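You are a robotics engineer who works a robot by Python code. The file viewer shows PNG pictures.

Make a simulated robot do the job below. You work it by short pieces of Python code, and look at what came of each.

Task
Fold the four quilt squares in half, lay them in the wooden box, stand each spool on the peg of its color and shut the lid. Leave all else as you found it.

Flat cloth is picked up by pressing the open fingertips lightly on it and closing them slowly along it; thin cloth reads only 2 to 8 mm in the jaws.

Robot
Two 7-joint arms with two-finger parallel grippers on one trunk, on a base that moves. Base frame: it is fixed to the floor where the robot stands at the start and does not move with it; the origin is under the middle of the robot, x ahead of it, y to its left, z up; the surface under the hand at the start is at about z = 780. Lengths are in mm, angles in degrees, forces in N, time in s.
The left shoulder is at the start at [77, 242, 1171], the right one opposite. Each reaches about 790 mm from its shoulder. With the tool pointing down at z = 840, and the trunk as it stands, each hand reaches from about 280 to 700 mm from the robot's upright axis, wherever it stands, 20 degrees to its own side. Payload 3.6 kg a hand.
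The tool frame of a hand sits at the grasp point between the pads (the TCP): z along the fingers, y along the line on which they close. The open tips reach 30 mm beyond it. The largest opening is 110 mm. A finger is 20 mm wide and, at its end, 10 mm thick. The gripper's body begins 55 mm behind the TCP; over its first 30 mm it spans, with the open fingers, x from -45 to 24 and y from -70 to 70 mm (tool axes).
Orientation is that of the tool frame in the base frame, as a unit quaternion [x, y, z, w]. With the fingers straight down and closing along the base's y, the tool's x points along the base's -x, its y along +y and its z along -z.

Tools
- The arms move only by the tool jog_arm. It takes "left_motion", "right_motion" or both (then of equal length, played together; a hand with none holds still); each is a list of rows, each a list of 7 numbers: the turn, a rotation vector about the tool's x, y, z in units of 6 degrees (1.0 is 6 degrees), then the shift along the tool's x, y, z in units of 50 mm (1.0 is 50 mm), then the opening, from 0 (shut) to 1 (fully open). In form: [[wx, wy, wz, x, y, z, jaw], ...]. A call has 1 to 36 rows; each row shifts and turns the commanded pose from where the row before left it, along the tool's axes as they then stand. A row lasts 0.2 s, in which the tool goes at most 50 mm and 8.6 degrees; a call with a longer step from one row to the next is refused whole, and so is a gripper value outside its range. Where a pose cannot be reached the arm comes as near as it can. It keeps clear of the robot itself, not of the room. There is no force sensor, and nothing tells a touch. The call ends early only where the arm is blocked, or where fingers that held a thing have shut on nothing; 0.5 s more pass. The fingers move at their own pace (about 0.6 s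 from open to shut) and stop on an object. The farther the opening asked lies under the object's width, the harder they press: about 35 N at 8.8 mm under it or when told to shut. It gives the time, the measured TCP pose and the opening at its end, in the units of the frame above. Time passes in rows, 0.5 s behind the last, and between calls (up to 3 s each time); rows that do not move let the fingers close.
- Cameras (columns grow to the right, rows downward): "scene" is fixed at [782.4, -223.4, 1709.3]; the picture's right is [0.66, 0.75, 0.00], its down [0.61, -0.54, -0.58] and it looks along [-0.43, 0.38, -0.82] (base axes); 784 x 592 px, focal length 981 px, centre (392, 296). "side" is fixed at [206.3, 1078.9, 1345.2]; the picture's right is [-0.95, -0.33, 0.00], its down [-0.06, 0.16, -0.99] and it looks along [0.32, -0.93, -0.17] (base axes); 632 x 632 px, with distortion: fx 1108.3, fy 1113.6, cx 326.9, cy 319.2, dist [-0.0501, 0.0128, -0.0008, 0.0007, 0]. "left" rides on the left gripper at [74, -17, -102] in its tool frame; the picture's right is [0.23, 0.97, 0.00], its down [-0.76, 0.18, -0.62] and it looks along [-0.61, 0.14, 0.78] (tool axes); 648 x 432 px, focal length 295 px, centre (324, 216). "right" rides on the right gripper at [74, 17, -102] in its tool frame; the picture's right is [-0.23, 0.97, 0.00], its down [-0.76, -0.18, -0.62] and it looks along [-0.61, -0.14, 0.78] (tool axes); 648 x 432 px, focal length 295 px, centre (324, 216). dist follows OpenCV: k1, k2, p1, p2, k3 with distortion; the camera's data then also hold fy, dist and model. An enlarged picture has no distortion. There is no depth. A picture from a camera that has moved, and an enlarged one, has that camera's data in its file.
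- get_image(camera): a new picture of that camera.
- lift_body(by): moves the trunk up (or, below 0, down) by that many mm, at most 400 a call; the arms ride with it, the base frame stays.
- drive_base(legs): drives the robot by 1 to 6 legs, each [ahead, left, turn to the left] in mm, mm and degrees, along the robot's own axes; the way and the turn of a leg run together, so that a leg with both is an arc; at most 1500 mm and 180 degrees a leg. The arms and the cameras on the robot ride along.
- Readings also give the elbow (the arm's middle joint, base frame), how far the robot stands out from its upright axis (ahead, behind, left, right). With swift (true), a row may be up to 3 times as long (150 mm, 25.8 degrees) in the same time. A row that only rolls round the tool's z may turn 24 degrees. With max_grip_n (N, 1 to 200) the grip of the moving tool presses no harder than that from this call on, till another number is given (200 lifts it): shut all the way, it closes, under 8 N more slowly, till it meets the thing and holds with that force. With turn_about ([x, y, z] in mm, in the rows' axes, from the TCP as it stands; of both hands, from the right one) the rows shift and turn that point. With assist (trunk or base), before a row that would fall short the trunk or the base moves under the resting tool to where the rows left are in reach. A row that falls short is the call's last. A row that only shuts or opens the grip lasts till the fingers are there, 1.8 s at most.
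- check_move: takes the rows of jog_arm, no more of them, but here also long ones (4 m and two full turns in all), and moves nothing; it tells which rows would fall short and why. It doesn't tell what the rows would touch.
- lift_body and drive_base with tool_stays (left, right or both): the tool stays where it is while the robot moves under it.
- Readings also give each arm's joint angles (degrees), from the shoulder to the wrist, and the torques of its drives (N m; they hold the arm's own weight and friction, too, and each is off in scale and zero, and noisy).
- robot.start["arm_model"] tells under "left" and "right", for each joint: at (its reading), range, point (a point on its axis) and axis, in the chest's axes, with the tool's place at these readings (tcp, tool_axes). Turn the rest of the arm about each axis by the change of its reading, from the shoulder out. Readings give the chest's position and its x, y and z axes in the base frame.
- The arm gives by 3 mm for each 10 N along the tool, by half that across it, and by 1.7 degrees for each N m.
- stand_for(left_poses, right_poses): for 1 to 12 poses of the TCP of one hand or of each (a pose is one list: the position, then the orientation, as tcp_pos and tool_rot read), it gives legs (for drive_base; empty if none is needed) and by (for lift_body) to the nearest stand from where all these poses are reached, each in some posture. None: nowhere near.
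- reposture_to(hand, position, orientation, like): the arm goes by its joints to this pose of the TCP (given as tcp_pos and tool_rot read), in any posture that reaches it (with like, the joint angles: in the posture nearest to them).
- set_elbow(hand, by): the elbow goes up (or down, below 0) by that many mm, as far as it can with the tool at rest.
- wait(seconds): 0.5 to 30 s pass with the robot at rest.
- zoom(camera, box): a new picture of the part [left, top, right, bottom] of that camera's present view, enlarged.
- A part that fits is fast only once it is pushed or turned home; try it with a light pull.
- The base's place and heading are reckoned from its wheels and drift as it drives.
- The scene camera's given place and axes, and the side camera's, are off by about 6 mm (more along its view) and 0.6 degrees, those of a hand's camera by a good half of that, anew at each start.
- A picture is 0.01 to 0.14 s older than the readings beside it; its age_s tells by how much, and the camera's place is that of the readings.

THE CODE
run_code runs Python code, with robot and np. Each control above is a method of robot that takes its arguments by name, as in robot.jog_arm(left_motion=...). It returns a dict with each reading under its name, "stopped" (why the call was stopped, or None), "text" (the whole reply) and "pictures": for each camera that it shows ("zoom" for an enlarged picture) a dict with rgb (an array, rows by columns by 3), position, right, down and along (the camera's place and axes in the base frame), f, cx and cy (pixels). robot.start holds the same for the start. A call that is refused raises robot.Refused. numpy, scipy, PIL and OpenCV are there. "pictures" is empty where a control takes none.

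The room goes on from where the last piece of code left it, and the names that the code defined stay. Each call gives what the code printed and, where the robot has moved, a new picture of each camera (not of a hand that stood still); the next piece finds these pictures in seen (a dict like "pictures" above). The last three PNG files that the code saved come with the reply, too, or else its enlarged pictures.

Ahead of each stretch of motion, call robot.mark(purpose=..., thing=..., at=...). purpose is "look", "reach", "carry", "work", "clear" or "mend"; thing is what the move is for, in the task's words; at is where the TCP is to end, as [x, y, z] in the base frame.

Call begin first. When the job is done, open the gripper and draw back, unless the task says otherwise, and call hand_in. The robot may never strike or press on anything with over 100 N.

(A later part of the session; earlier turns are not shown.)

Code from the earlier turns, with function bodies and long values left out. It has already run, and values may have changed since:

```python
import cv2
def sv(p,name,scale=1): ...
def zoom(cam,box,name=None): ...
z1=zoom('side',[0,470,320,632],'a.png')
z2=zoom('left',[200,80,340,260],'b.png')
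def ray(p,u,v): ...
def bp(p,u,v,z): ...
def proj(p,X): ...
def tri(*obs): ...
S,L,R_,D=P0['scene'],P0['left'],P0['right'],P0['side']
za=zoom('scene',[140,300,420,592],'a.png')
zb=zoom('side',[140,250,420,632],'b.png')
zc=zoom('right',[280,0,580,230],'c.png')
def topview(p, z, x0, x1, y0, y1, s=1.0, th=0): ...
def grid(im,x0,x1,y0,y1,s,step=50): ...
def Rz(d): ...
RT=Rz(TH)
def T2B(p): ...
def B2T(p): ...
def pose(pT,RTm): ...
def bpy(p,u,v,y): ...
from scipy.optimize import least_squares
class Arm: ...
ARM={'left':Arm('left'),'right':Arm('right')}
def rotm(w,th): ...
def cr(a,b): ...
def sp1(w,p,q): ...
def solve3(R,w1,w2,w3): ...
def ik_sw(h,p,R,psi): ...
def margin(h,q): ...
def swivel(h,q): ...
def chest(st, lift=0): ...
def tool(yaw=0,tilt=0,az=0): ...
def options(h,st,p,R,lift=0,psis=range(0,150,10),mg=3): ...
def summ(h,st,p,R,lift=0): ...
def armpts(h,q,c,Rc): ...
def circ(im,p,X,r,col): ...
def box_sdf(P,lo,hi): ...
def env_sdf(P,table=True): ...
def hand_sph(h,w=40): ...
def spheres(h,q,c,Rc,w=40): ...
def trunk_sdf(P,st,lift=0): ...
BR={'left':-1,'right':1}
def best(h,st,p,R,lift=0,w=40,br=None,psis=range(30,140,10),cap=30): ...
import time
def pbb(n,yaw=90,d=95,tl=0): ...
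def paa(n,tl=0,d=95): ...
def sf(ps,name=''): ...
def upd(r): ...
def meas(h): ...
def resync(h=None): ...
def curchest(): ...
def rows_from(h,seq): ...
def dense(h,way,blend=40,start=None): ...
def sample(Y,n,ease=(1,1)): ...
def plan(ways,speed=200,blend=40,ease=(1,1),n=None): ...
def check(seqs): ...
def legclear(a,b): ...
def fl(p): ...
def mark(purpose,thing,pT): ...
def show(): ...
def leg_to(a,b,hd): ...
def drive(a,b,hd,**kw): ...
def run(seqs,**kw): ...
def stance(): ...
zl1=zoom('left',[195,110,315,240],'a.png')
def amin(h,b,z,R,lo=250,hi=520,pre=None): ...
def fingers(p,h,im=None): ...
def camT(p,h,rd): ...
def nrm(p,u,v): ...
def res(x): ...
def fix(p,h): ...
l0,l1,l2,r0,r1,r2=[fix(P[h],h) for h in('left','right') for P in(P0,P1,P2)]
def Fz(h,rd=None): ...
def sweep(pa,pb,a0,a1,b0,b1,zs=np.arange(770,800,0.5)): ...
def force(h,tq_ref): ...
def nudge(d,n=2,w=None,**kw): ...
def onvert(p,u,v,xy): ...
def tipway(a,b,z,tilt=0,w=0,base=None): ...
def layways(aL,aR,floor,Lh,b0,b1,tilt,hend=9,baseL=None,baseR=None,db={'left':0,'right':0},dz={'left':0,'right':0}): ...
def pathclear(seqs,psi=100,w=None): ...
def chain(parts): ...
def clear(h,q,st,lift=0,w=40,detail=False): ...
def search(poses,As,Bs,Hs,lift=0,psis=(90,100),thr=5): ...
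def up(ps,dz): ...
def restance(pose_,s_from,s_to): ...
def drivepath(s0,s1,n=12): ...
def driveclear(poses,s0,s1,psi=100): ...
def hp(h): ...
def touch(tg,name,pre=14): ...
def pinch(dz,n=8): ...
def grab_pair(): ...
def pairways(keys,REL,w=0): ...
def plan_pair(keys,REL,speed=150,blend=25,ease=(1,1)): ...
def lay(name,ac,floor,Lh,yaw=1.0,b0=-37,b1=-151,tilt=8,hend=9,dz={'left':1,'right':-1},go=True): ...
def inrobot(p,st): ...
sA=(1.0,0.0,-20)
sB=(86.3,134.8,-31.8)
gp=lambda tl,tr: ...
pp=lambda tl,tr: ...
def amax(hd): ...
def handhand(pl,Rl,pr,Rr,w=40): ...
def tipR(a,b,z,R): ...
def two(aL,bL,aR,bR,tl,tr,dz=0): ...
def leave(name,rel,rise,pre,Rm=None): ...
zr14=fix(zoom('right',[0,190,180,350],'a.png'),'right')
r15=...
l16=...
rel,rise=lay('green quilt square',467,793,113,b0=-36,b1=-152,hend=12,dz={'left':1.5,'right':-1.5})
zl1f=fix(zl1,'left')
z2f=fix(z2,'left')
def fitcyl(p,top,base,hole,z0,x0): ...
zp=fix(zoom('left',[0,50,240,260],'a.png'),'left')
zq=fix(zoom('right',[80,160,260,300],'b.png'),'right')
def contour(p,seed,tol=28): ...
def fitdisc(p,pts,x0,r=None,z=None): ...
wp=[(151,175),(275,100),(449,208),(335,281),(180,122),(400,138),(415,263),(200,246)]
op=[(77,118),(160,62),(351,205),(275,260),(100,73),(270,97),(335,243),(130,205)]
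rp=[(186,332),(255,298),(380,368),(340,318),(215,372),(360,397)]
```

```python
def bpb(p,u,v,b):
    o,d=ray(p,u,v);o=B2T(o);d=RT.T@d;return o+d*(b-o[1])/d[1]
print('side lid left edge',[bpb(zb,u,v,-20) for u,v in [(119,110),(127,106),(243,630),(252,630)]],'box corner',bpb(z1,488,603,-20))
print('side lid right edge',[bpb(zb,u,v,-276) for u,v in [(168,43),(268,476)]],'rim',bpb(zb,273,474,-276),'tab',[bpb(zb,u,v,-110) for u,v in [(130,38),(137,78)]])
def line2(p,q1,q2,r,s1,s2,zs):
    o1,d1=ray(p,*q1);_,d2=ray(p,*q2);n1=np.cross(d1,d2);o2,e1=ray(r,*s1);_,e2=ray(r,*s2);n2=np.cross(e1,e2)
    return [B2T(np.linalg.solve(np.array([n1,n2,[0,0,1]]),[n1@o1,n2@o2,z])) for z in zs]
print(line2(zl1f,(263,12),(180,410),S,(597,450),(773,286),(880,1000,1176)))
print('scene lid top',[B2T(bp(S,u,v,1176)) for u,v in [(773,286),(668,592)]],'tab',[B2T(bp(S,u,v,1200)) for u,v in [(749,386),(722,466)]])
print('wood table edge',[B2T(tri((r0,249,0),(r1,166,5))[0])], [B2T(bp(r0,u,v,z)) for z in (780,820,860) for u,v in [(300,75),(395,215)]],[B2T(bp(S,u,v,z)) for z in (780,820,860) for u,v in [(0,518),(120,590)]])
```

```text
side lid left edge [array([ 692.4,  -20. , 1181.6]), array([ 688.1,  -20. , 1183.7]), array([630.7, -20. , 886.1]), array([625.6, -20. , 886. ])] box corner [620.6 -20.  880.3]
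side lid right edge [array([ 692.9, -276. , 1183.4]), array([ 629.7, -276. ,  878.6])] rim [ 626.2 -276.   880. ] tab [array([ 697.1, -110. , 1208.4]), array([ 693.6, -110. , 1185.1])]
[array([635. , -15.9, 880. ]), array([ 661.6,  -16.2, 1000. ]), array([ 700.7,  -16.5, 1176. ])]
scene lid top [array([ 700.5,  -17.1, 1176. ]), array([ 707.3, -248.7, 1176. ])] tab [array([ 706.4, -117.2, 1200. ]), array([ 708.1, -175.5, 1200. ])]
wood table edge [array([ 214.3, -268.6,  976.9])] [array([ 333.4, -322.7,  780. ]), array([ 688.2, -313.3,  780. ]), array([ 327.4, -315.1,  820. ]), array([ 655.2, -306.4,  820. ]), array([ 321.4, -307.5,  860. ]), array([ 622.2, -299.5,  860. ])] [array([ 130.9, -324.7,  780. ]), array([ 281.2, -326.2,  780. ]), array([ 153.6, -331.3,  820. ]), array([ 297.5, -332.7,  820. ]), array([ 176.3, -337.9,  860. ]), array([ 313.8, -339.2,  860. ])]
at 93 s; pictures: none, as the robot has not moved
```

```python
LID_H=np.array([628.,0,876.]); lid_dir=np.array([694-628.,0,1179-876.]); LID_L=np.linalg.norm(lid_dir); lid_dir/=LID_L
SP={'green':np.array([698,-55,780.]),'red':np.array([811,-41,780.]),'white':np.array([716,-131,780.]),'orange':np.array([823,-168,780.]),'purple':np.array([745,-235,780.])}
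PEG={n:np.array([382+53.5*i,-240+0.8*i,817.]) for i,n in enumerate(['white','purple','green','orange','red'])}
OBST=[]
def cyl_sdf(P,c,r,H):
    d=np.stack([np.linalg.norm(P[:,:2]-c[:2],axis=1)-r,np.abs(P[:,2]-c[2]-H/2)-H/2],1)
    return np.linalg.norm(np.maximum(d,0),axis=1)+np.minimum(d.max(1),0)
def env_sdf(P,table=True):
    n=np.array([lid_dir[2],0,-lid_dir[0]]);Q=P-LID_H;Ql=np.stack([Q@lid_dir,P[:,1],Q@n],1)
    d={'lid':np.minimum(box_sdf(Ql,[0,-279,-1],[LID_L,-15,9]),box_sdf(Ql,[0,-180,0],[LID_L+26,-112,9])),
       'box':np.min([box_sdf(P,[317,-25,780],[627,-16,875]),box_sdf(P,[317,-280,780],[627,-271,875]),box_sdf(P,[317,-280,780],[324,-16,875]),box_sdf(P,[620,-280,780],[627,-16,875]),box_sdf(P,[317,-280,780],[627,-198,817]),box_sdf(P,[317,-280,780],[627,-20,803])],0),
       'wall':876-P[:,0],'wood':np.minimum(box_sdf(P,[-300,-1200,700],[885,-320,782]),box_sdf(P,[250,-800,700],[560,-330,850])),
       'table':box_sdf(P,[295,-315,700],[885,557,780])}
    d['spools']=np.min([cyl_sdf(P,c,15,47) for c in OBST],0) if OBST else np.full(len(P),999.)
    return d
def gpose(base,tilt,az,cam,hG=33,off=14):
    """grip point on the spool axis hG above its foot; wrist leans toward az; cam=+1: camera on the wrist's side, -1: opposite"""
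    yaw=az-180 if cam>0 else az
    R=tool(yaw,tilt,az);return np.array(base,float)+[0,0,hG]-off*R[:,2],R
def sbest(h,st,p,R,lift=0,w=44,psis=(70,80,90,100,110),cap=30,jcap=True):
    b=(-99,None,None,None)
    for ps,q in options(h,st,p,R,lift,psis):
        if q[5]*BR[h]<0: continue
        m=margin(h,q);m[3]=min(m[3],(q[3]-22)*0.8)
        if m.min()*1.5<b[0]: continue
        d=clear(h,q,st,lift,w,True);sc=min(m.min()*1.5,min(d.values()),cap)
        if sc>b[0]: b=(sc,ps,q,min(d,key=d.get))
    return b
order=['green','red','white','orange','purple']
def picksearch(n,h,sts,tilts,azs,cams,lift=0):
    global OBST
    OBST=[SP[k] for k in order[order.index(n)+1:]];res=[]
    for st in sts:
        for tl in tilts:
            for az in azs:
                for cam in cams:
                    p,R=gpose(SP[n],tl,az,cam);sc,ps,q,k=sbest(h,st,p,R,lift)
                    if sc>5: res.append((round(sc),st,tl,az,cam,ps,q.round().astype(int).tolist(),k))
    return sorted(res,key=lambda r:(-r[0],r[2]))
sts=[(150,b,hd) for b in (0,50,100,150,200,250) for hd in (-50,-40,-30,-20,-10)]
t0=time.time()
for n in order[:4]:
    res=picksearch(n,'left',sts,(15,25,35,45,55),(45,60,75,90,105,120,140),(1,));print(n,len(res))
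    for tl in (15,25,35,45,55):
        for r in [r for r in res if r[2]==tl][:3]: print('  ',r)
print(time.time()-t0)
```

```text
green 332
   (16, (150, 0, -50), 15, 45, 1, 110, [111, 76, -135, 107, 113, -57, -47], 'lid')
   (16, (150, 0, -40), 15, 45, 1, 110, [100, 60, -122, 99, 117, -60, -48], 'lid')
   (16, (150, 0, -30), 15, 45, 1, 110, [97, 44, -117, 89, 122, -64, -50], 'lid')
   (27, (150, 0, -50), 25, 45, 1, 100, [65, 81, -84, 102, 123, -64, -59], 'lid')
   (27, (150, 0, -40), 25, 45, 1, 110, [98, 62, -121, 94, 131, -58, -64], 'lid')
   (27, (150, 0, -30), 25, 45, 1, 110, [95, 45, -116, 84, 136, -62, -65], 'lid')
   (30, (150, 0, -50), 35, 45, 1, 90, [22, 76, -36, 96, 132, -73, -66], 'spools')
   (30, (150, 0, -40), 35, 45, 1, 80, [49, 62, -56, 88, 128, -83, -59], 'spools')
   (30, (150, 0, -30), 35, 45, 1, 100, [83, 48, -101, 77, 142, -71, -71], 'spools')
   (30, (150, 0, -50), 45, 60, 1, 70, [-7, 60, 4, 97, 127, -79, -57], 'spools')
   (30, (150, 0, -40), 45, 60, 1, 70, [26, 59, -29, 90, 127, -79, -55], 'spools')
   (30, (150, 0, -30), 45, 60, 1, 70, [49, 49, -52, 81, 128, -80, -56], 'spools')
   (21, (150, 0, -50), 55, 60, 1, 70, [-6, 58, 3, 90, 139, -80, -67], 'table')
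   (21, (150, 0, -50), 55, 75, 1, 70, [-19, 55, 13, 100, 128, -63, -61], 'table')
   (21, (150, 0, -40), 55, 60, 1, 70, [24, 57, -28, 84, 138, -79, -66], 'table')
red 462
   (29, (150, 0, -50), 15, 140, 1, 80, [23, 71, -29, 100, 85, -79, 53], 'wall')
   (29, (150, 0, -40), 15, 140, 1, 70, [47, 56, -46, 91, 83, -89, 52], 'wall')
   (29, (150, 0, -30), 15, 140, 1, 70, [62, 42, -61, 80, 84, -88, 48], 'wall')
   (30, (150, 0, -50), 25, 140, 1, 70, [3, 64, -5, 106, 71, -76, 51], 'lid')
   (30, (150, 0, -40), 25, 140, 1, 70, [37, 59, -39, 98, 72, -77, 51], 'lid')
   (30, (150, 0, -30), 25, 140, 1, 70, [56, 46, -58, 88, 72, -77, 49], 'lid')
   (29, (150, 0, -50), 35, 120, 1, 100, [-1, 84, -21, 104, 73, -32, 24], 'wall')
   (29, (150, 0, -40), 35, 120, 1, 80, [34, 66, -43, 97, 77, -50, 18], 'wall')
   (29, (150, 0, -30), 35, 120, 1, 70, [49, 51, -52, 88, 78, -59, 14], 'wall')
   (30, (150, 0, -50), 45, 120, 1, 70, [-17, 58, 12, 104, 74, -43, 4], 'wall')
   (30, (150, 0, -50), 45, 140, 1, 70, [-15, 58, 6, 112, 42, -51, 51], 'lid')
   (30, (150, 0, -40), 45, 120, 1, 70, [15, 60, -21, 99, 72, -44, 8], 'wall')
   (21, (150, 0, -50), 55, 105, 1, 70, [-16, 56, 13, 93, 113, -40, -47], 'table')
   (21, (150, 0, -50), 55, 120, 1, 110, [-20, 84, -14, 103, -52, -10, 134], 'table')
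   (21, (150, 0, -50), 55, 140, 1, 80, [-21, 62, 1, 112, 14, -37, 73], 'table')
white 265
   (26, (150, 50, -50), 15, 45, 1, 90, [74, 58, -84, 89, 112, -78, -36], 'lid')
   (26, (150, 100, -50), 15, 45, 1, 90, [78, 49, -87, 80, 114, -78, -35], 'lid')
   (23, (150, 0, -50), 15, 45, 1, 100, [85, 66, -102, 96, 114, -68, -41], 'lid')
   (30, (150, 0, -50), 25, 45, 1, 70, [37, 60, -36, 91, 114, -92, -43], 'lid')
   (30, (150, 0, -50), 25, 60, 1, 70, [30, 61, -31, 97, 107, -84, -29], 'lid')
   (30, (150, 0, -40), 25, 45, 1, 70, [57, 47, -56, 81, 115, -93, -44], 'lid')
   (30, (150, 0, -50), 35, 60, 1, 70, [24, 61, -25, 94, 115, -78, -41], 'lid')
   (30, (150, 0, -40), 35, 60, 1, 70, [49, 51, -50, 85, 115, -79, -42], 'lid')
   (30, (150, 0, -30), 35, 60, 1, 70, [63, 37, -63, 72, 117, -81, -45], 'lid')
   (30, (150, 0, -50), 45, 60, 1, 70, [20, 60, -22, 89, 125, -74, -54], 'wall')
   (30, (150, 0, -50), 45, 75, 1, 70, [8, 61, -13, 98, 111, -60, -41], 'lid')
   (30, (150, 0, -40), 45, 60, 1, 70, [46, 52, -48, 80, 126, -75, -54], 'wall')
   (21, (150, 0, -50), 55, 60, 1, 70, [18, 59, -20, 83, 137, -74, -66], 'table')
   (21, (150, 0, -50), 55, 75, 1, 70, [4, 59, -10, 94, 125, -56, -57], 'table')
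   (21, (150, 0, -40), 55, 60, 1, 70, [43, 51, -46, 74, 138, -75, -66], 'table')
orange 122
   (17, (150, 0, -50), 15, 140, 1, 70, [54, 53, -51, 83, 83, -88, 58], 'wall')
   (17, (150, 0, -40), 15, 140, 1, 80, [73, 40, -76, 70, 87, -80, 55], 'wall')
   (17, (150, 50, -50), 15, 140, 1, 70, [62, 46, -58, 74, 82, -88, 59], 'wall')
   (24, (150, 100, -50), 25, 140, 1, 70, [62, 42, -61, 74, 70, -77, 62], 'wall')
   (23, (150, 0, -50), 25, 140, 1, 80, [55, 60, -61, 91, 72, -72, 63], 'wall')
   (23, (150, 50, -50), 25, 140, 1, 70, [55, 49, -54, 83, 70, -79, 62], 'wall')
   (17, (150, 0, -50), 35, 120, 1, 70, [33, 59, -35, 93, 70, -59, 28], 'wall')
   (17, (150, 0, -40), 35, 120, 1, 70, [54, 47, -56, 83, 71, -59, 26], 'wall')
   (17, (150, 0, -30), 35, 120, 1, 70, [65, 32, -66, 70, 75, -57, 19], 'wall')
   (19, (150, 0, -50), 45, 120, 1, 70, [23, 59, -28, 95, 60, -45, 26], 'wall')
   (19, (150, 0, -40), 45, 120, 1, 70, [47, 49, -52, 86, 62, -45, 24], 'wall')
   (19, (150, 0, -30), 45, 120, 1, 70, [60, 35, -64, 74, 67, -44, 18], 'wall')
   (19, (150, 0, -50), 55, 120, 1, 70, [16, 58, -24, 96, 49, -30, 25], 'wall')
   (19, (150, 0, -40), 55, 120, 1, 70, [41, 50, -49, 87, 51, -30, 24], 'wall')
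   (19, (150, 0, -30), 55, 120, 1, 70, [55, 37, -63, 76, 58, -29, 16], 'wall')
9.57769250869751
at 93 s; pictures: none, as the robot has not moved
```

```python
def sil(st,pts):
    q=inrobot(S,st);n=q['position'].copy();n[2]=0;n/=np.linalg.norm(n);out=[]
    for u,v in pts:
        o,d=ray(q,u,v);X=o-d*(o@n)/(d@n);out.append((round(np.degrees(np.arctan2(X[1],X[0]))),round(np.hypot(*X[:2])),round(X[2])))
    return out
print(sil(sA,[(190,283),(215,250),(235,205),(247,150),(256,60)]))
print(sil(sB,[(300,245),(340,200),(370,140),(392,80)]),sil(sB,[(140,257),(90,215),(45,160),(15,105)]))
print(sil((148.5,262,5.2),[(400,195),(430,160)]),sil((148.5,262,5.2),[(250,195),(210,150),(180,90)]))
def stance_ok(st):
    P=np.array([[317,b,z] for b in range(-280,-15,15) for z in (830,875)],float);P2=np.array([[295,b,z] for b in range(-300,500,20) for z in (760,780)],float)
    return round(trunk_sdf(P,st).min()),round(trunk_sdf(P2,st).min())
for st in [(150,100,-50),(130,100,-50),(130,50,-50),(130,100,-60),(120,120,-60),(146,180,-20),(148,262,5)]: print(st,stance_ok(st))
sts=[(a,b,hd) for a in (110,130) for b in (0,50,100,150,200) for hd in (-80,-70,-60,-50,-40)]
res=picksearch('purple','left',sts,(25,35,45,55),(60,70,80,90,100),(1,))
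for tl in (25,35,45,55):
    for r in [r for r in res if r[2]==tl][:4]: print('  ',r)
sts=[(a,b,hd) for a in (130,150) for b in (0,50,100) for hd in (-10,0,10,20,30)]
res=picksearch('purple','right',sts,(15,25,35,45),(-60,-80,-100,-120),(1,-1));print('right')
for tl in (15,25,35,45):
    for r in [r for r in res if r[2]==tl][:3]: print('  ',r)
```

```text
[(74, 91, 648), (74, 133, 696), (74, 171, 767), (74, 198, 854), (74, 225, 982)]
[(75, 90, 652), (75, 149, 728), (75, 192, 829), (75, 220, 920)] [(-105, 120, 694), (-105, 160, 791), (-105, 184, 895), (-105, 191, 980)]
[(29, 109, 673), (29, 149, 739)] [(-151, 96, 699), (-151, 136, 791), (-151, 156, 896)]
(150, 100, -50) (77, 5)
(130, 100, -50) (90, 25)
(130, 50, -50) (52, 25)
(130, 100, -60) (76, 22)
(120, 120, -60) (98, 32)
(146, 180, -20) (110, 28)
(148, 262, 5) (151, 40)
   (23, (130, 100, -70), 25, 70, 1, 80, [46, 66, -48, 78, 108, -68, -22], 'lid')
   (22, (130, 150, -80), 25, 70, 1, 80, [27, 71, -29, 76, 109, -67, -23], 'lid')
   (21, (130, 50, -70), 25, 70, 1, 80, [25, 71, -28, 86, 107, -68, -23], 'lid')
   (21, (130, 100, -70), 25, 60, 1, 80, [50, 65, -52, 73, 115, -72, -35], 'lid')
   (30, (130, 50, -70), 35, 70, 1, 90, [23, 76, -35, 85, 121, -51, -41], 'lid')
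   (30, (130, 50, -60), 35, 70, 1, 90, [63, 64, -74, 77, 122, -53, -40], 'lid')
   (30, (130, 100, -80), 35, 70, 1, 90, [-12, 76, 1, 83, 122, -50, -42], 'lid')
   (30, (130, 100, -70), 35, 70, 1, 70, [29, 62, -25, 78, 109, -66, -32], 'lid')
   (30, (110, 50, -70), 45, 70, 1, 80, [11, 69, -16, 76, 131, -56, -56], 'lid')
   (30, (110, 50, -60), 45, 70, 1, 80, [48, 61, -53, 69, 131, -57, -55], 'lid')
   (30, (110, 100, -80), 45, 70, 1, 80, [-10, 68, 7, 75, 132, -56, -56], 'lid')
   (30, (110, 100, -70), 45, 70, 1, 70, [26, 61, -22, 70, 123, -61, -50], 'wall')
   (21, (110, 0, -80), 55, 70, 1, 80, [-36, 57, 32, 77, 149, -63, -75], 'table')
   (21, (110, 0, -70), 55, 70, 1, 70, [-8, 59, 11, 76, 138, -65, -66], 'table')
   (21, (110, 0, -70), 55, 80, 1, 70, [-16, 57, 17, 84, 129, -52, -59], 'table')
   (21, (110, 0, -60), 55, 70, 1, 70, [23, 59, -22, 71, 137, -64, -65], 'table')
right
   (8, (150, 0, 20), 15, -80, 1, 90, [66, 68, -75, 84, -108, 79, 88], 'lid')
   (8, (150, 0, 20), 15, -80, -1, 90, [66, 68, -75, 84, -108, 79, -92], 'lid')
   (7, (150, 0, 30), 15, -80, 1, 90, [13, 80, -23, 91, -108, 78, 88], 'lid')
   (30, (150, 0, 20), 25, -80, 1, 80, [48, 66, -50, 78, -106, 85, 76], 'lid')
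   (30, (150, 0, 20), 25, -80, -1, 80, [48, 66, -50, 78, -106, 85, -104], 'lid')
   (30, (150, 0, 30), 25, -80, 1, 80, [2, 72, -4, 85, -106, 84, 75], 'lid')
   (30, (130, 0, 0), 35, -100, 1, 70, [68, 34, -63, 53, -104, 81, 82], 'lid')
   (30, (130, 0, 0), 35, -100, -1, 70, [68, 34, -63, 53, -104, 81, -98], 'lid')
   (30, (130, 0, 10), 35, -80, 1, 70, [64, 44, -58, 51, -107, 96, 57], 'lid')
   (30, (130, 0, 0), 45, -100, 1, 70, [66, 34, -62, 47, -91, 80, 72], 'lid')
   (30, (130, 0, 0), 45, -100, -1, 70, [66, 34, -62, 47, -91, 80, -108], 'lid')
   (30, (130, 0, 10), 45, -100, 1, 70, [52, 51, -49, 63, -92, 76, 78], 'lid')
at 93 s; pictures: none, as the robot has not moved
```

```python
def trunk_sdf(P,st,lift=0):
    Q=(P-np.array([st[0],st[1],lift]))@Rz(st[2])
    xf=np.interp(Q[:,2],[700,740,780,900,1000,1100,1250,1350],[85,105,122,140,160,180,170,60]);hw=np.interp(Q[:,2],[700,740,780,900,1100],[125,150,168,195,200]);r=95
    d=np.stack([Q[:,0]-(xf-r),np.abs(Q[:,1])-(hw-r)],1)
    return np.linalg.norm(np.maximum(d,0),axis=1)+np.minimum(d.max(1),0)-r
for st in [(100,75,-65),(105,75,-60),(110,100,-55),(146,180,-20)]: print(st,stance_ok(st))
def robust(h,st,p,R,w=44,psis=(80,100)):
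    o=[sbest(h,st,p,R,0,w,(ps,)) for ps in psis];return min(o,key=lambda x:x[0])
def bestpick(n,st,tilts):
    global OBST
    OBST=[SP[k] for k in order[order.index(n)+1:]];out={}
    for tl in tilts:
        out[tl]=max([(round(robust('left',st,*gpose(SP[n],tl,az,1))[0]),az) for az in (50,60,70,80,90,105,120,135,150)])
    return out
def bestplace(n,st,tilts):
    global OBST
    OBST=[PEG[k] for k in order[:order.index(n)]];out={}
    for tl in tilts:
        out[tl]=max([(round(robust('left',st,*gpose(PEG[n],tl,az,1),w=35)[0]),az) for az in (60,75,90,105,120,150,165,180)])
    return out
for st in [(105,b,hd) for b in (25,75,125) for hd in (-75,-65,-55)]:
    print(st,stance_ok(st))
    for n in order: print('   ',n,'pick',bestpick(n,st,(20,30,40)),'place',bestplace(n,st,(20,30,40)))
```

```text
(100, 75, -65) (58, 22)
(105, 75, -60) (61, 19)
(110, 100, -55) (85, 15)
(146, 180, -20) (99, 4)
(105, 25, -75) (20, 18)
    green pick {20: (18, 50), 30: (25, 50), 40: (22, 60)} place {20: (-28, 90), 30: (1, 75), 40: (7, 75)}
    red pick {20: (28, 135), 30: (23, 135), 40: (18, 105)} place {20: (-17, 120), 30: (-7, 120), 40: (-6, 120)}
    white pick {20: (13, 50), 30: (24, 70), 40: (19, 80)} place {20: (0, 165), 30: (-99, 180), 40: (-99, 180)}
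    orange pick {20: (7, 120), 30: (12, 120), 40: (9, 120)} place {20: (-13, 90), 30: (3, 90), 40: (5, 105)}
    purple pick {20: (-8, 60), 30: (3, 70), 40: (16, 70)} place {20: (-25, 180), 30: (-99, 180), 40: (2, 60)}
(105, 25, -65) (26, 18)
    green pick {20: (18, 50), 30: (18, 60), 40: (21, 50)} place {20: (-26, 90), 30: (-2, 75), 40: (11, 75)}
    red pick {20: (21, 135), 30: (19, 135), 40: (13, 120)} place {20: (-19, 120), 30: (-9, 105), 40: (-6, 120)}
    white pick {20: (18, 50), 30: (30, 60), 40: (30, 70)} place {20: (0, 165), 30: (1, 150), 40: (-19, 60)}
    orange pick {20: (11, 135), 30: (14, 120), 40: (19, 120)} place {20: (-13, 90), 30: (-1, 90), 40: (8, 90)}
    purple pick {20: (-7, 60), 30: (8, 70), 40: (21, 70)} place {20: (-14, 180), 30: (-4, 165), 40: (2, 60)}
(105, 25, -55) (36, 20)
    green pick {20: (18, 50), 30: (29, 50), 40: (30, 60)} place {20: (-13, 90), 30: (5, 75), 40: (17, 90)}
    red pick {20: (30, 150), 30: (30, 135), 40: (30, 135)} place {20: (-13, 120), 30: (-6, 120), 40: (-6, 120)}
    white pick {20: (19, 50), 30: (30, 60), 40: (30, 70)} place {20: (-1, 180), 30: (1, 165), 40: (4, 120)}
    orange pick {20: (9, 135), 30: (14, 120), 40: (19, 120)} place {20: (-6, 90), 30: (5, 105), 40: (8, 90)}
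    purple pick {20: (-14, 50), 30: (4, 70), 40: (19, 70)} place {20: (-11, 150), 30: (0, 180), 40: (5, 75)}
(105, 75, -75) (44, 18)
    green pick {20: (18, 50), 30: (25, 50), 40: (20, 70)} place {20: (-26, 90), 30: (-4, 75), 40: (10, 90)}
    red pick {20: (30, 150), 30: (23, 135), 40: (21, 120)} place {20: (-20, 120), 30: (-9, 105), 40: (-6, 120)}
    white pick {20: (20, 50), 30: (26, 50), 40: (21, 60)} place {20: (0, 165), 30: (1, 150), 40: (-27, 60)}
    orange pick {20: (12, 135), 30: (14, 120), 40: (19, 120)} place {20: (-17, 90), 30: (-4, 105), 40: (8, 90)}
    purple pick {20: (-6, 60), 30: (9, 70), 40: (23, 70)} place {20: (-14, 180), 30: (-3, 165), 40: (0, 60)}
(105, 75, -65) (55, 17)
    green pick {20: (18, 50), 30: (29, 50), 40: (30, 60)} place {20: (-20, 90), 30: (-2, 75), 40: (12, 90)}
    red pick {20: (30, 150), 30: (21, 135), 40: (19, 135)} place {20: (-18, 120), 30: (-9, 105), 40: (-6, 120)}
    white pick {20: (23, 50), 30: (30, 60), 40: (30, 70)} place {20: (-1, 180), 30: (1, 165), 40: (3, 120)}
    orange pick {20: (14, 135), 30: (15, 135), 40: (19, 120)} place {20: (-11, 90), 30: (-2, 105), 40: (8, 90)}
    purple pick {20: (-9, 70), 30: (10, 70), 40: (25, 70)} place {20: (-15, 150), 30: (0, 180), 40: (2, 60)}
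(105, 75, -55) (69, 20)
    green pick {20: (18, 50), 30: (29, 50), 40: (30, 60)} place {20: (-4, 90), 30: (10, 90), 40: (17, 90)}
    red pick {20: (30, 150), 30: (30, 135), 40: (30, 135)} place {20: (-9, 120), 30: (-6, 120), 40: (-6, 150)}
    white pick {20: (22, 50), 30: (30, 60), 40: (30, 70)} place {20: (7, 120), 30: (6, 120), 40: (5, 60)}
    orange pick {20: (9, 135), 30: (14, 120), 40: (19, 120)} place {20: (-2, 105), 30: (7, 90), 40: (8, 90)}
    purple pick {20: (-19, 90), 30: (1, 70), 40: (18, 70)} place {20: (3, 150), 30: (3, 75), 40: (8, 90)}
(105, 125, -75) (79, 18)
    green pick {20: (18, 50), 30: (19, 60), 40: (16, 50)} place {20: (-20, 90), 30: (-3, 75), 40: (10, 90)}
    red pick {20: (23, 135), 30: (21, 120), 40: (15, 120)} place {20: (-18, 120), 30: (-9, 105), 40: (-6, 120)}
    white pick {20: (24, 50), 30: (30, 60), 40: (30, 70)} place {20: (-1, 180), 30: (1, 165), 40: (3, 120)}
    orange pick {20: (15, 135), 30: (16, 135), 40: (19, 120)} place {20: (-14, 90), 30: (-3, 105), 40: (8, 90)}
    purple pick {20: (-8, 60), 30: (10, 70), 40: (26, 70)} place {20: (-14, 150), 30: (0, 180), 40: (1, 60)}
(105, 125, -65) (92, 18)
    green pick {20: (18, 50), 30: (29, 50), 40: (30, 60)} place {20: (-9, 90), 30: (3, 75), 40: (16, 90)}
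    red pick {20: (30, 150), 30: (30, 135), 40: (30, 135)} place {20: (-13, 120), 30: (-6, 120), 40: (-6, 120)}
    white pick {20: (25, 50), 30: (30, 60), 40: (30, 70)} place {20: (7, 120), 30: (6, 120), 40: (4, 120)}
    orange pick {20: (13, 135), 30: (17, 135), 40: (19, 120)} place {20: (-6, 90), 30: (3, 105), 40: (8, 90)}
    purple pick {20: (-15, 90), 30: (7, 70), 40: (23, 70)} place {20: (0, 150), 30: (2, 150), 40: (5, 75)}
(105, 125, -55) (108, 20)
    green pick {20: (18, 50), 30: (29, 50), 40: (30, 60)} place {20: (12, 105), 30: (16, 90), 40: (17, 90)}
    red pick {20: (30, 150), 30: (30, 135), 40: (30, 135)} place {20: (4, 165), 30: (4, 165), 40: (3, 165)}
    white pick {20: (21, 50), 30: (30, 60), 40: (30, 70)} place {20: (13, 90), 30: (11, 105), 40: (10, 75)}
    orange pick {20: (7, 120), 30: (14, 120), 40: (19, 120)} place {20: (7, 90), 30: (8, 90), 40: (8, 90)}
    purple pick {20: (-26, 90), 30: (-7, 80), 40: (10, 80)} place {20: (5, 120), 30: (8, 90), 40: (8, 90)}
at 93 s; pictures: none, as the robot has not moved
```

```python
def detail(st,p,R,w=35,psis=(70,85,100,115)):
    for ps,q in options('left',st,p,R,0,psis,mg=-30):
        if q[5]>0 or abs(q[0])>170 or q[1]>120: continue
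        d=clear('left',q,st,0,w,True);print('     psi',ps,q.round().astype(int).tolist(),{k:round(v) for k,v in d.items() if v<30})
for st in [(105,110,-58),(105,125,-62)]:
    print(st)
    for n,tl,azs in (('green',35,(90,)),('red',25,(165,180)),('white',35,(75,90)),('orange',35,(90,)),('purple',40,(75,90))):
        OBST=[PEG[k] for k in order[:order.index(n)]]
        for az in azs:
            print('  place',n,tl,az);detail(st,*gpose(PEG[n],tl,az,1),psis=(80,100))
    OBST=[]
    for tl,az in ((40,70),(40,80),(45,75)):
        print('  pick purple',tl,az);detail(st,*gpose(SP['purple'],tl,az,1),44)
```

```text
(105, 110, -58)
  place green 35 90
     psi 80 [63, 49, -78, 118, 59, -70, 61] {'box': 16}
     psi 100 [88, 48, -108, 118, 55, -56, 73] {'lid': 19, 'box': 16}
  place red 25 165
     psi 80 [73, 37, -79, 97, 81, -113, 139] {'lid': -5, 'box': 4}
     psi 100 [91, 36, -104, 97, 86, -96, 141] {'lid': -10, 'box': 4}
  place red 25 180
     psi 80 [75, 33, -80, 91, 88, -121, 156] {'lid': -6, 'box': 2}
     psi 100 [91, 32, -103, 91, 93, -103, 156] {'lid': -14, 'box': 2}
  place white 35 75
     psi 80 [67, 39, -85, 122, 59, -72, 60] {'lid': 24, 'box': 10}
     psi 100 [88, 37, -109, 122, 53, -59, 73] {'lid': -8, 'box': 10}
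  place white 35 90
     psi 80 [68, 35, -88, 123, 54, -85, 85] {'lid': 11, 'box': 16}
     psi 100 [88, 33, -110, 123, 52, -73, 98] {'lid': -10, 'box': 16}
  place orange 35 90
     psi 80 [62, 53, -73, 112, 65, -64, 48] {'lid': 17, 'box': 16, 'spools': 8}
     psi 100 [88, 53, -106, 112, 60, -49, 59] {'lid': 12, 'box': 16, 'spools': 8}
  place purple 40 75
     psi 80 [62, 48, -79, 120, 57, -60, 47] {'box': 11, 'spools': 5}
     psi 100 [86, 47, -109, 120, 48, -46, 63] {'lid': 19, 'box': 11, 'spools': 5}
  place purple 40 90
     psi 80 [63, 45, -83, 123, 47, -72, 74] {'box': 16, 'spools': 8}
     psi 100 [86, 43, -110, 123, 42, -63, 90] {'lid': 14, 'box': 16, 'spools': 8}
  pick purple 40 70
     psi 70 [61, 46, -55, 53, 120, -66, -46] {'lid': 17}
     psi 85 [69, 48, -75, 53, 133, -58, -52] {'lid': 19}
     psi 100 [79, 49, -96, 53, 148, -51, -60] {'lid': 18}
     psi 115 [88, 47, -117, 53, 166, -46, -70] {'lid': 11}
  pick purple 40 80
     psi 70 [56, 48, -53, 63, 109, -57, -32] {'lid': 16}
     psi 85 [67, 52, -74, 63, 120, -48, -37] {'lid': 18}
     psi 100 [79, 52, -97, 63, 135, -39, -45] {'lid': 15}
     psi 115 [90, 50, -119, 63, 156, -33, -58] {'lid': 8}
  pick purple 45 75
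     psi 70 [56, 48, -52, 58, 120, -58, -47] {'lid': 24}
     psi 85 [65, 51, -73, 58, 133, -49, -53] {'lid': 26}
     psi 100 [77, 52, -95, 58, 150, -43, -63] {'lid': 24}
     psi 115 [87, 50, -117, 58, 172, -38, -75] {'lid': 18}
(105, 125, -62)
  place green 35 90
     psi 80 [61, 52, -75, 118, 59, -70, 62] {'lid': 29, 'box': 16}
     psi 100 [88, 52, -108, 118, 54, -56, 75] {'lid': 16, 'box': 16}
  place red 25 165
     psi 80 [72, 40, -78, 98, 82, -113, 140] {'lid': -8, 'box': 4}
     psi 100 [91, 40, -104, 98, 86, -96, 142] {'lid': -14, 'box': 4}
  place red 25 180
     psi 80 [74, 37, -79, 92, 89, -121, 157] {'lid': -10, 'box': 2}
     psi 100 [91, 36, -104, 92, 93, -103, 157] {'lid': -18, 'box': 2}
  place white 35 75
     psi 80 [66, 42, -84, 122, 58, -72, 62] {'lid': 19, 'box': 10}
     psi 100 [88, 40, -109, 122, 53, -59, 75] {'lid': -13, 'box': 10}
  place white 35 90
     psi 80 [67, 38, -87, 124, 54, -85, 86] {'lid': 5, 'box': 16}
     psi 100 [88, 36, -110, 124, 51, -74, 99] {'lid': -13, 'box': 16}
  place orange 35 90
     psi 80 [59, 56, -70, 113, 64, -64, 49] {'lid': 15, 'box': 16, 'spools': 8}
     psi 100 [88, 57, -106, 113, 59, -49, 61] {'lid': 10, 'box': 16, 'spools': 8}
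  place purple 40 75
     psi 80 [60, 51, -77, 121, 56, -60, 49] {'box': 11, 'spools': 5}
     psi 100 [86, 50, -108, 121, 47, -47, 65] {'lid': 14, 'box': 11, 'spools': 5}
  place purple 40 90
     psi 80 [61, 48, -81, 124, 47, -73, 76] {'box': 16, 'spools': 8}
     psi 100 [86, 46, -110, 124, 41, -63, 92] {'lid': 9, 'box': 16, 'spools': 8}
  pick purple 40 70
     psi 70 [57, 50, -52, 56, 120, -65, -46] {'lid': 19}
     psi 85 [66, 53, -72, 56, 132, -57, -51] {'lid': 22}
     psi 100 [78, 53, -95, 56, 148, -50, -59] {'lid': 20}
     psi 115 [88, 52, -117, 56, 166, -45, -70] {'lid': 13}
  pick purple 40 80
     psi 70 [52, 52, -49, 65, 108, -57, -31] {'lid': 18}
     psi 85 [63, 56, -71, 65, 119, -47, -36] {'lid': 20}
     psi 100 [77, 57, -95, 65, 134, -38, -44] {'lid': 17}
     psi 115 [90, 55, -119, 65, 155, -31, -58] {'lid': 10}
  pick purple 45 75
     psi 70 [52, 51, -48, 60, 120, -57, -46] {'lid': 27}
     psi 85 [62, 55, -70, 60, 133, -48, -52] {'lid': 29}
     psi 100 [75, 56, -93, 60, 150, -41, -62] {'lid': 27}
     psi 115 [87, 54, -116, 60, 172, -37, -76] {'lid': 21}
at 93 s; pictures: none, as the robot has not moved
```

```python
def armclear(h,st,p,R,w,psis):
    """worst clearance of the arm proper (not the fingers) and joint margin, over psis"""
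    worst=99
    for ps in psis:
        b=-99
        for _,q in options(h,st,p,R,0,(ps,)):
            if q[5]*BR[h]<0: continue
            m=margin(h,q);m[3]=min(m[3],(q[3]-22)*0.8)
            c,Rc=chest(st);P,r,n=spheres(h,q,c,Rc,w);k=r>9;d=env_sdf(P[k])
            b=max(b,min(m.min()*1.5,min((v-r[k]).min() for kk,v in d.items() if kk in('lid','wall','table','spools','wood')),(trunk_sdf(P[:-5],st)-r[:-5]).min()-15))
        worst=min(worst,b)
    return worst
def evalst(st,names,psis=(75,105),h='left'):
    global OBST
    out={}
    for n in names:
        bb=(-99,)
        for tl in ((20,25) if n=='red' else (25,30,35,40)):
            OBST=[SP[k] for k in order[order.index(n)+1:]]
            pk=max((round(armclear(h,st,*gpose(SP[n],tl,az,1),44,psis)),az) for az in (50,60,70,80,90,105,120,135,150))
            OBST=[]
            pl=max((round(armclear(h,st,*gpose(PEG[n],tl,az,1),35,psis)),az) for az in ((160,) if n=='red' else (90,)))
            bb=max(bb,(min(pk[0],pl[0],30),-tl,pk,pl))
        out[n]=bb
    return out
t0=time.time()
for hd,a in ((-25,138),(-35,128),(-45,115)):
    for b in (0,40,80,120,160):
        st=(a,b,hd);o=evalst(st,order[:4]);print(st,stance_ok(st),min(v[0] for v in o.values()),{k:v[1:] for k,v in o.items()})
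print(time.time()-t0)
```

```text
(138, 0, -25) (37, 7) 20 {'green': (-30, (29, 50), (46, 90)), 'red': (-25, (35, 135), (28, 160)), 'white': (-35, (31, 70), (31, 90)), 'orange': (-40, (20, 120), (30, 90))}
(138, 40, -25) (53, 7) 18 {'green': (-30, (29, 50), (47, 90)), 'red': (-25, (35, 135), (32, 160)), 'white': (-35, (31, 70), (34, 90)), 'orange': (-40, (18, 120), (30, 90))}
(138, 80, -25) (70, 7) 11 {'green': (-30, (29, 50), (37, 90)), 'red': (-25, (35, 135), (20, 160)), 'white': (-35, (31, 70), (26, 90)), 'orange': (-40, (11, 120), (30, 90))}
(138, 120, -25) (87, 7) -99 {'green': (-30, (27, 50), (27, 90)), 'red': (-25, (35, 135), (5, 160)), 'white': (-40, (23, 80), (20, 90)), 'orange': (-25, (-99, 150), (26, 90))}
(138, 160, -25) (104, 7) -99 {'green': (-40, (20, 70), (23, 90)), 'red': (-20, (16, 150), (-99, 160)), 'white': (-40, (16, 80), (11, 90)), 'orange': (-25, (-99, 150), (11, 90))}
(128, 0, -35) (33, 8) 3 {'green': (-35, (27, 50), (31, 90)), 'red': (-25, (35, 135), (3, 160)), 'white': (-25, (26, 50), (4, 90)), 'orange': (-40, (21, 120), (24, 90))}
(128, 40, -35) (56, 8) 17 {'green': (-30, (29, 50), (32, 90)), 'red': (-25, (35, 135), (17, 160)), 'white': (-25, (26, 50), (19, 90)), 'orange': (-40, (21, 120), (26, 90))}
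(128, 80, -35) (79, 8) 21 {'green': (-30, (29, 50), (44, 90)), 'red': (-25, (35, 135), (33, 160)), 'white': (-30, (35, 60), (37, 90)), 'orange': (-40, (21, 120), (30, 90))}
(128, 120, -35) (102, 8) 20 {'green': (-30, (29, 50), (48, 90)), 'red': (-25, (35, 135), (31, 160)), 'white': (-30, (30, 60), (32, 90)), 'orange': (-40, (20, 120), (30, 90))}
(128, 160, -35) (125, 8) -2 {'green': (-30, (29, 50), (38, 90)), 'red': (-25, (35, 135), (17, 160)), 'white': (-35, (28, 70), (27, 90)), 'orange': (-40, (-2, 120), (30, 90))}
(115, 0, -45) (28, 15) -15 {'green': (-40, (24, 60), (24, 90)), 'red': (-20, (34, 150), (-15, 160)), 'white': (-25, (28, 50), (-9, 90)), 'orange': (-40, (21, 120), (18, 90))}
(115, 40, -45) (53, 15) -4 {'green': (-40, (25, 60), (27, 90)), 'red': (-20, (34, 150), (-4, 160)), 'white': (-25, (30, 50), (1, 90)), 'orange': (-40, (21, 120), (18, 90))}
(115, 80, -45) (81, 15) 11 {'green': (-35, (28, 50), (30, 90)), 'red': (-25, (35, 135), (11, 160)), 'white': (-25, (30, 50), (15, 90)), 'orange': (-40, (21, 120), (21, 90))}
(115, 120, -45) (109, 15) 21 {'green': (-30, (29, 50), (37, 90)), 'red': (-25, (35, 135), (28, 160)), 'white': (-30, (36, 60), (31, 90)), 'orange': (-40, (21, 120), (26, 90))}
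(115, 160, -45) (137, 15) 21 {'green': (-30, (29, 50), (52, 90)), 'red': (-25, (35, 135), (33, 160)), 'white': (-30, (31, 60), (44, 90)), 'orange': (-40, (21, 120), (30, 90))}
2.68302845954895
at 93 s; pictures: none, as the robot has not moved
```

```python
def evalst(st,names,psis=(75,105),h='left'):
    global OBST
    out={}
    for n in names:
        bb=(-99,)
        for tl in ((20,25) if n=='red' else (25,30,35,40,45,50)):
            OBST=[SP[k] for k in order[order.index(n)+1:]]
            pk=max((round(armclear(h,st,*gpose(SP[n],tl,az,1),44,psis)),az) for az in (50,60,70,75,80,90,105,120,135,150))
            OBST=[]
            pl=max((round(armclear(h,st,*gpose(PEG[n],tl,az,1),35,psis)),az) for az in ((150,160) if n=='red' else (90,)))
            bb=max(bb,(min(pk[0],pl[0],30),-tl,pk,pl))
        out[n]=bb
    return out
for hd,a in ((-50,112),(-55,110),(-60,107),(-65,105),(-70,105),(-75,105)):
    for b in (140,170,200,230):
        st=(a,b,hd);o=evalst(st,order);print(st,min(v[0] for v in o.values()),{k[:2]:v[1:] for k,v in o.items()})
```

```text
(112, 140, -50) 14 {'gr': (-30, (29, 50), (32, 90)), 're': (-25, (35, 135), (24, 160)), 'wh': (-25, (30, 50), (30, 90)), 'or': (-50, (26, 120), (28, 90)), 'pu': (-50, (14, 90), (44, 90))}
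(112, 170, -50) 9 {'gr': (-30, (29, 50), (44, 90)), 're': (-25, (35, 135), (33, 160)), 'wh': (-30, (34, 60), (45, 90)), 'or': (-50, (26, 120), (28, 90)), 'pu': (-50, (9, 90), (50, 90))}
(112, 200, -50) 0 {'gr': (-30, (29, 50), (56, 90)), 're': (-25, (35, 135), (33, 160)), 'wh': (-35, (31, 70), (49, 90)), 'or': (-50, (26, 120), (28, 90)), 'pu': (-50, (0, 90), (52, 90))}
(112, 230, -50) -27 {'gr': (-30, (29, 50), (54, 90)), 're': (-25, (35, 135), (27, 160)), 'wh': (-35, (30, 70), (43, 90)), 'or': (-50, (22, 120), (28, 90)), 'pu': (-50, (-27, 105), (53, 90))}
(110, 140, -55) 10 {'gr': (-35, (28, 50), (26, 90)), 're': (-25, (35, 135), (10, 160)), 'wh': (-25, (33, 50), (17, 90)), 'or': (-50, (26, 120), (24, 90)), 'pu': (-50, (18, 90), (32, 90))}
(110, 170, -55) 15 {'gr': (-30, (29, 50), (31, 90)), 're': (-25, (35, 135), (26, 160)), 'wh': (-25, (31, 50), (32, 90)), 'or': (-50, (26, 120), (28, 90)), 'pu': (-50, (15, 90), (43, 90))}
(110, 200, -55) 9 {'gr': (-30, (29, 50), (44, 90)), 're': (-25, (35, 135), (33, 160)), 'wh': (-30, (33, 60), (47, 90)), 'or': (-50, (26, 120), (28, 90)), 'pu': (-50, (9, 90), (51, 90))}
(110, 230, -55) -8 {'gr': (-30, (29, 50), (57, 90)), 're': (-25, (35, 135), (33, 160)), 'wh': (-35, (31, 70), (53, 90)), 'or': (-50, (26, 120), (28, 90)), 'pu': (-45, (-8, 90), (54, 90))}
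(107, 140, -60) -1 {'gr': (-45, (24, 70), (26, 90)), 're': (-20, (34, 150), (-1, 160)), 'wh': (-25, (34, 50), (9, 90)), 'or': (-50, (26, 120), (20, 90)), 'pu': (-50, (20, 90), (21, 90))}
(107, 170, -60) 13 {'gr': (-35, (28, 50), (26, 90)), 're': (-25, (35, 135), (13, 160)), 'wh': (-25, (33, 50), (21, 90)), 'or': (-50, (26, 120), (23, 90)), 'pu': (-50, (18, 90), (32, 90))}
(107, 200, -60) 14 {'gr': (-30, (29, 50), (33, 90)), 're': (-25, (35, 135), (28, 160)), 'wh': (-25, (31, 50), (36, 90)), 'or': (-50, (26, 120), (28, 90)), 'pu': (-50, (14, 90), (44, 90))}
(107, 230, -60) 9 {'gr': (-30, (29, 50), (46, 90)), 're': (-25, (35, 135), (33, 160)), 'wh': (-30, (32, 60), (52, 90)), 'or': (-50, (26, 120), (28, 90)), 'pu': (-50, (9, 90), (52, 90))}
(105, 140, -65) -10 {'gr': (-45, (22, 70), (20, 90)), 're': (-25, (35, 135), (-10, 150)), 'wh': (-25, (35, 50), (-1, 90)), 'or': (-50, (26, 120), (17, 90)), 'pu': (-50, (21, 90), (10, 90))}
(105, 170, -65) 0 {'gr': (-40, (25, 60), (23, 90)), 're': (-20, (34, 150), (0, 160)), 'wh': (-25, (35, 50), (12, 90)), 'or': (-50, (26, 120), (19, 90)), 'pu': (-50, (20, 90), (21, 90))}
(105, 200, -65) 16 {'gr': (-35, (27, 50), (27, 90)), 're': (-25, (35, 135), (16, 160)), 'wh': (-25, (33, 50), (24, 90)), 'or': (-50, (26, 120), (23, 90)), 'pu': (-50, (18, 90), (33, 90))}
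(105, 230, -65) 14 {'gr': (-30, (29, 50), (35, 90)), 're': (-25, (35, 135), (31, 160)), 'wh': (-25, (31, 50), (41, 90)), 'or': (-50, (26, 120), (28, 90)), 'pu': (-50, (14, 90), (46, 90))}
(105, 140, -70) -16 {'gr': (-45, (17, 70), (15, 90)), 're': (-25, (23, 150), (-16, 150)), 'wh': (-30, (36, 60), (-8, 90)), 'or': (-50, (26, 120), (14, 90)), 'pu': (-50, (21, 90), (-1, 90))}
(105, 170, -70) -8 {'gr': (-45, (22, 70), (20, 90)), 're': (-25, (35, 135), (-8, 150)), 'wh': (-30, (36, 60), (1, 90)), 'or': (-50, (26, 120), (16, 90)), 'pu': (-50, (21, 90), (9, 90))}
(105, 200, -70) 2 {'gr': (-40, (25, 60), (24, 90)), 're': (-20, (34, 150), (2, 160)), 'wh': (-25, (35, 50), (15, 90)), 'or': (-50, (26, 120), (19, 90)), 'pu': (-50, (20, 90), (21, 90))}
(105, 230, -70) 18 {'gr': (-35, (26, 50), (28, 90)), 're': (-25, (35, 135), (18, 160)), 'wh': (-25, (33, 50), (28, 90)), 'or': (-50, (26, 120), (23, 90)), 'pu': (-50, (18, 90), (35, 90))}
(105, 140, -75) -22 {'gr': (-45, (13, 80), (12, 90)), 're': (-20, (34, 150), (-22, 150)), 'wh': (-35, (32, 60), (-15, 90)), 'or': (-50, (26, 120), (13, 90)), 'pu': (-50, (20, 90), (-10, 90))}
(105, 170, -75) -15 {'gr': (-45, (11, 60), (16, 90)), 're': (-25, (22, 135), (-15, 150)), 'wh': (-30, (36, 60), (-6, 90)), 'or': (-50, (26, 120), (14, 90)), 'pu': (-50, (21, 90), (-1, 90))}
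(105, 200, -75) -5 {'gr': (-45, (21, 70), (21, 90)), 're': (-25, (35, 135), (-5, 150)), 'wh': (-30, (36, 60), (4, 90)), 'or': (-50, (26, 120), (16, 90)), 'pu': (-50, (21, 90), (10, 90))}
(105, 230, -75) 6 {'gr': (-40, (24, 60), (25, 90)), 're': (-25, (35, 135), (6, 160)), 'wh': (-25, (35, 50), (18, 90)), 'or': (-50, (26, 120), (20, 90)), 'pu': (-50, (19, 90), (23, 90))}
at 93 s; pictures: none, as the robot has not moved
```

```python
S_A=(120,105,-39);s0=stance();OBST=list(SP.values())
print(stance_ok(S_A),evalst(S_A,order[:4]));OBST=list(SP.values())
RPARK=([290,-330,985],tool(-22,15,158),10)
pre={'left':restance(([580,45,965],tool(-60,15,120),50),S_A,s0),'right':restance(RPARK,S_A,s0)}
print({h:v[0] for h,v in pre.items()},driveclear(pre,s0,S_A))
for h in ARM:
    print(h,[(ps,q.round().tolist()) for ps,q in options(h,s0,pre[h][0],pre[h][1],0,(90,105)) if q[5]*BR[h]>0])
ways={'left':rise['left']+[(rise['left'][-1][0]+[0,25,40],tool(-5,10,175),40),pre['left']],
      'right':rise['right']+[(rise['right'][-1][0]+[0,-5,45],tool(-3,10,177),36),pre['right']]}
sq=chain([(rel,dict(n=3,ease=(0,0))),(ways,dict(speed=200,blend=20,ease=(2,1)))])
t=check(sq);print(len(sq['left']),t,pathclear(sq))
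```

```text
(99, 13) {'green': (29, -30, (29, 50), (46, 90)), 'red': (30, -25, (35, 135), (33, 160)), 'white': (30, -30, (34, 60), (41, 90)), 'orange': (26, -50, (26, 120), (28, 90))}
{'left': array([544.3, 117.5, 965. ]), 'right': array([ 322.1, -301.2,  985. ])} {'left': {'lid': 66, 'box': 72, 'wall': 175, 'wood': 357, 'spools': 162, 'table': 233, 'trunk': 136}, 'right': {'lid': 299, 'box': 81, 'wall': 526, 'wood': 105, 'spools': 416, 'table': 253, 'trunk': 131}, 'legs': 157, 'edge': 56}
left [(90, [95.0, 68.0, -91.0, 137.0, 102.0, -93.0, 78.0]), (105, [126.0, 63.0, -126.0, 137.0, 99.0, -76.0, 75.0]), (105, [-54.0, 117.0, 54.0, 137.0, 99.0, -76.0, 75.0])]
right [(90, [99.0, 64.0, -90.0, 135.0, -132.0, 97.0, -154.0]), (105, [126.0, 60.0, -122.0, 135.0, -121.0, 79.0, -144.0]), (105, [-54.0, 120.0, 58.0, 135.0, -121.0, 79.0, -144.0])]
15 every row is in reach {'left': {'lid': (44, 0), 'box': (2, 0), 'wall': (216, 9), 'wood': (103, 2), 'spools': (133, 0), 'table': (100, 0), 'trunk': (130, 12)}, 'right': {'lid': (219, 0), 'box': (-1, 0), 'wall': (466, 6), 'wood': (99, 2), 'spools': (303, 0), 'table': (97, 0), 'trunk': (92, 8)}}
at 93 s; pictures: scene, side
```

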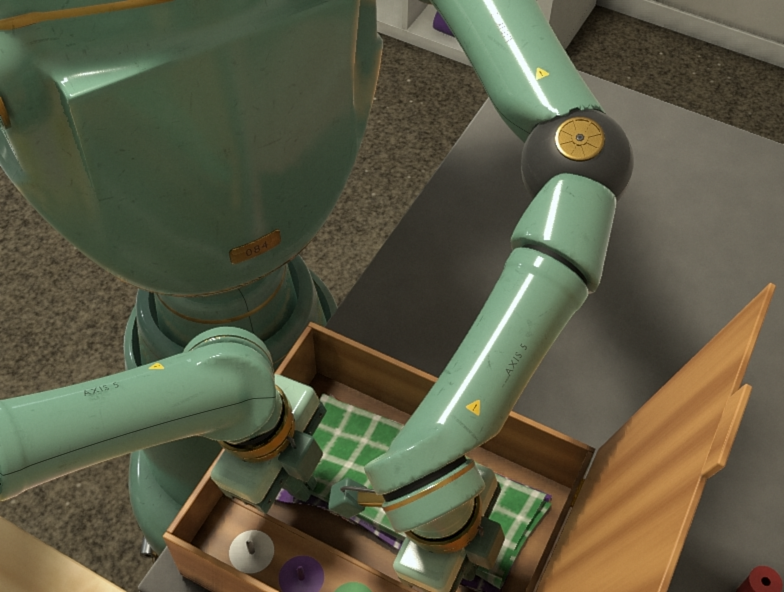

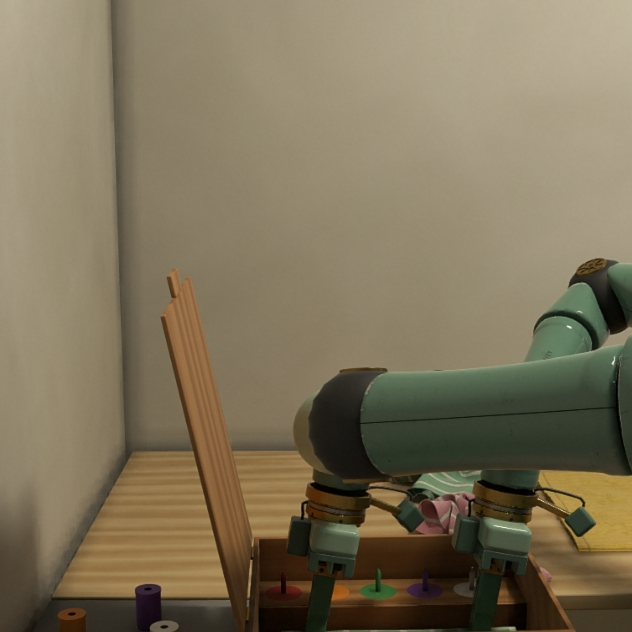

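```python
pre['left']=restance(([650,85,950],tool(-75,20,100),50),S_A,s0)
dc=driveclear(pre,s0,S_A);print(dc)
ways['left']=rise['left']+[(rise['left'][-1][0]+[0,25,40],tool(-5,10,175),40),(np.array([560,20,950.]),tool(-30,12,150),50),pre['left']]
sq=chain([(rel,dict(n=3,ease=(0,0))),(ways,dict(speed=200,blend=20,ease=(2,1)))])
t=check(sq);pc=pathclear(sq);print(len(sq['left']),t,pc)
if t.startswith('every') and dc['left']['lid']>20 and pc['left']['lid'][0]>20:
    mark('clear','green quilt square',sq['left'][-1][0]);run(sq)
    zs=zoom('scene',[240,370,580,592],'a.png')
    mark('reach','green spool',gpose(SP['green'],30,55,1)[0]);drive(S_A[0],S_A[1],S_A[2]-0.4);resync();show()
```

```text
{'left': {'lid': 76, 'box': 92, 'wall': 169, 'wood': 402, 'spools': 152, 'table': 214, 'trunk': 218}, 'right': {'lid': 299, 'box': 81, 'wall': 526, 'wood': 105, 'spools': 416, 'table': 253, 'trunk': 131}, 'legs': 157, 'edge': 56}
17 every row is in reach {'left': {'lid': (44, 0), 'box': (2, 0), 'wall': (215, 9), 'wood': (103, 2), 'spools': (133, 0), 'table': (100, 0), 'trunk': (155, 11)}, 'right': {'lid': (219, 0), 'box': (-1, 0), 'wall': (466, 7), 'wood': (99, 2), 'spools': (303, 0), 'table': (97, 0), 'trunk': (92, 9)}}
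stance [119.5 106.4 -39. ] chest z 1175.5 t 98.8
left p [648.8  84.9 951.4] err [0. 0. 0.] rot err [0. 0. 0.] w 49.2 q [ 85.6  80.6 -84.1 126.4 103.7 -77.5  32.5] psi 89 tq [8.2, 2.16, 6.54, 0.72, -0.24, 0.33, -0.02]
right p [ 287.9 -330.4  984.4] err [0. 0. 0.] rot err [0. 0. 0.] w 9.0 q [ 120.5   62.5 -115.2  135.6 -123.9   83.  -146.9] psi 101 tq [9.12, -2.03, 4.7, -0.18, -0.3, -0.27, 0.02]
at 99 s; pictures: scene, right, left, side, a.png
```

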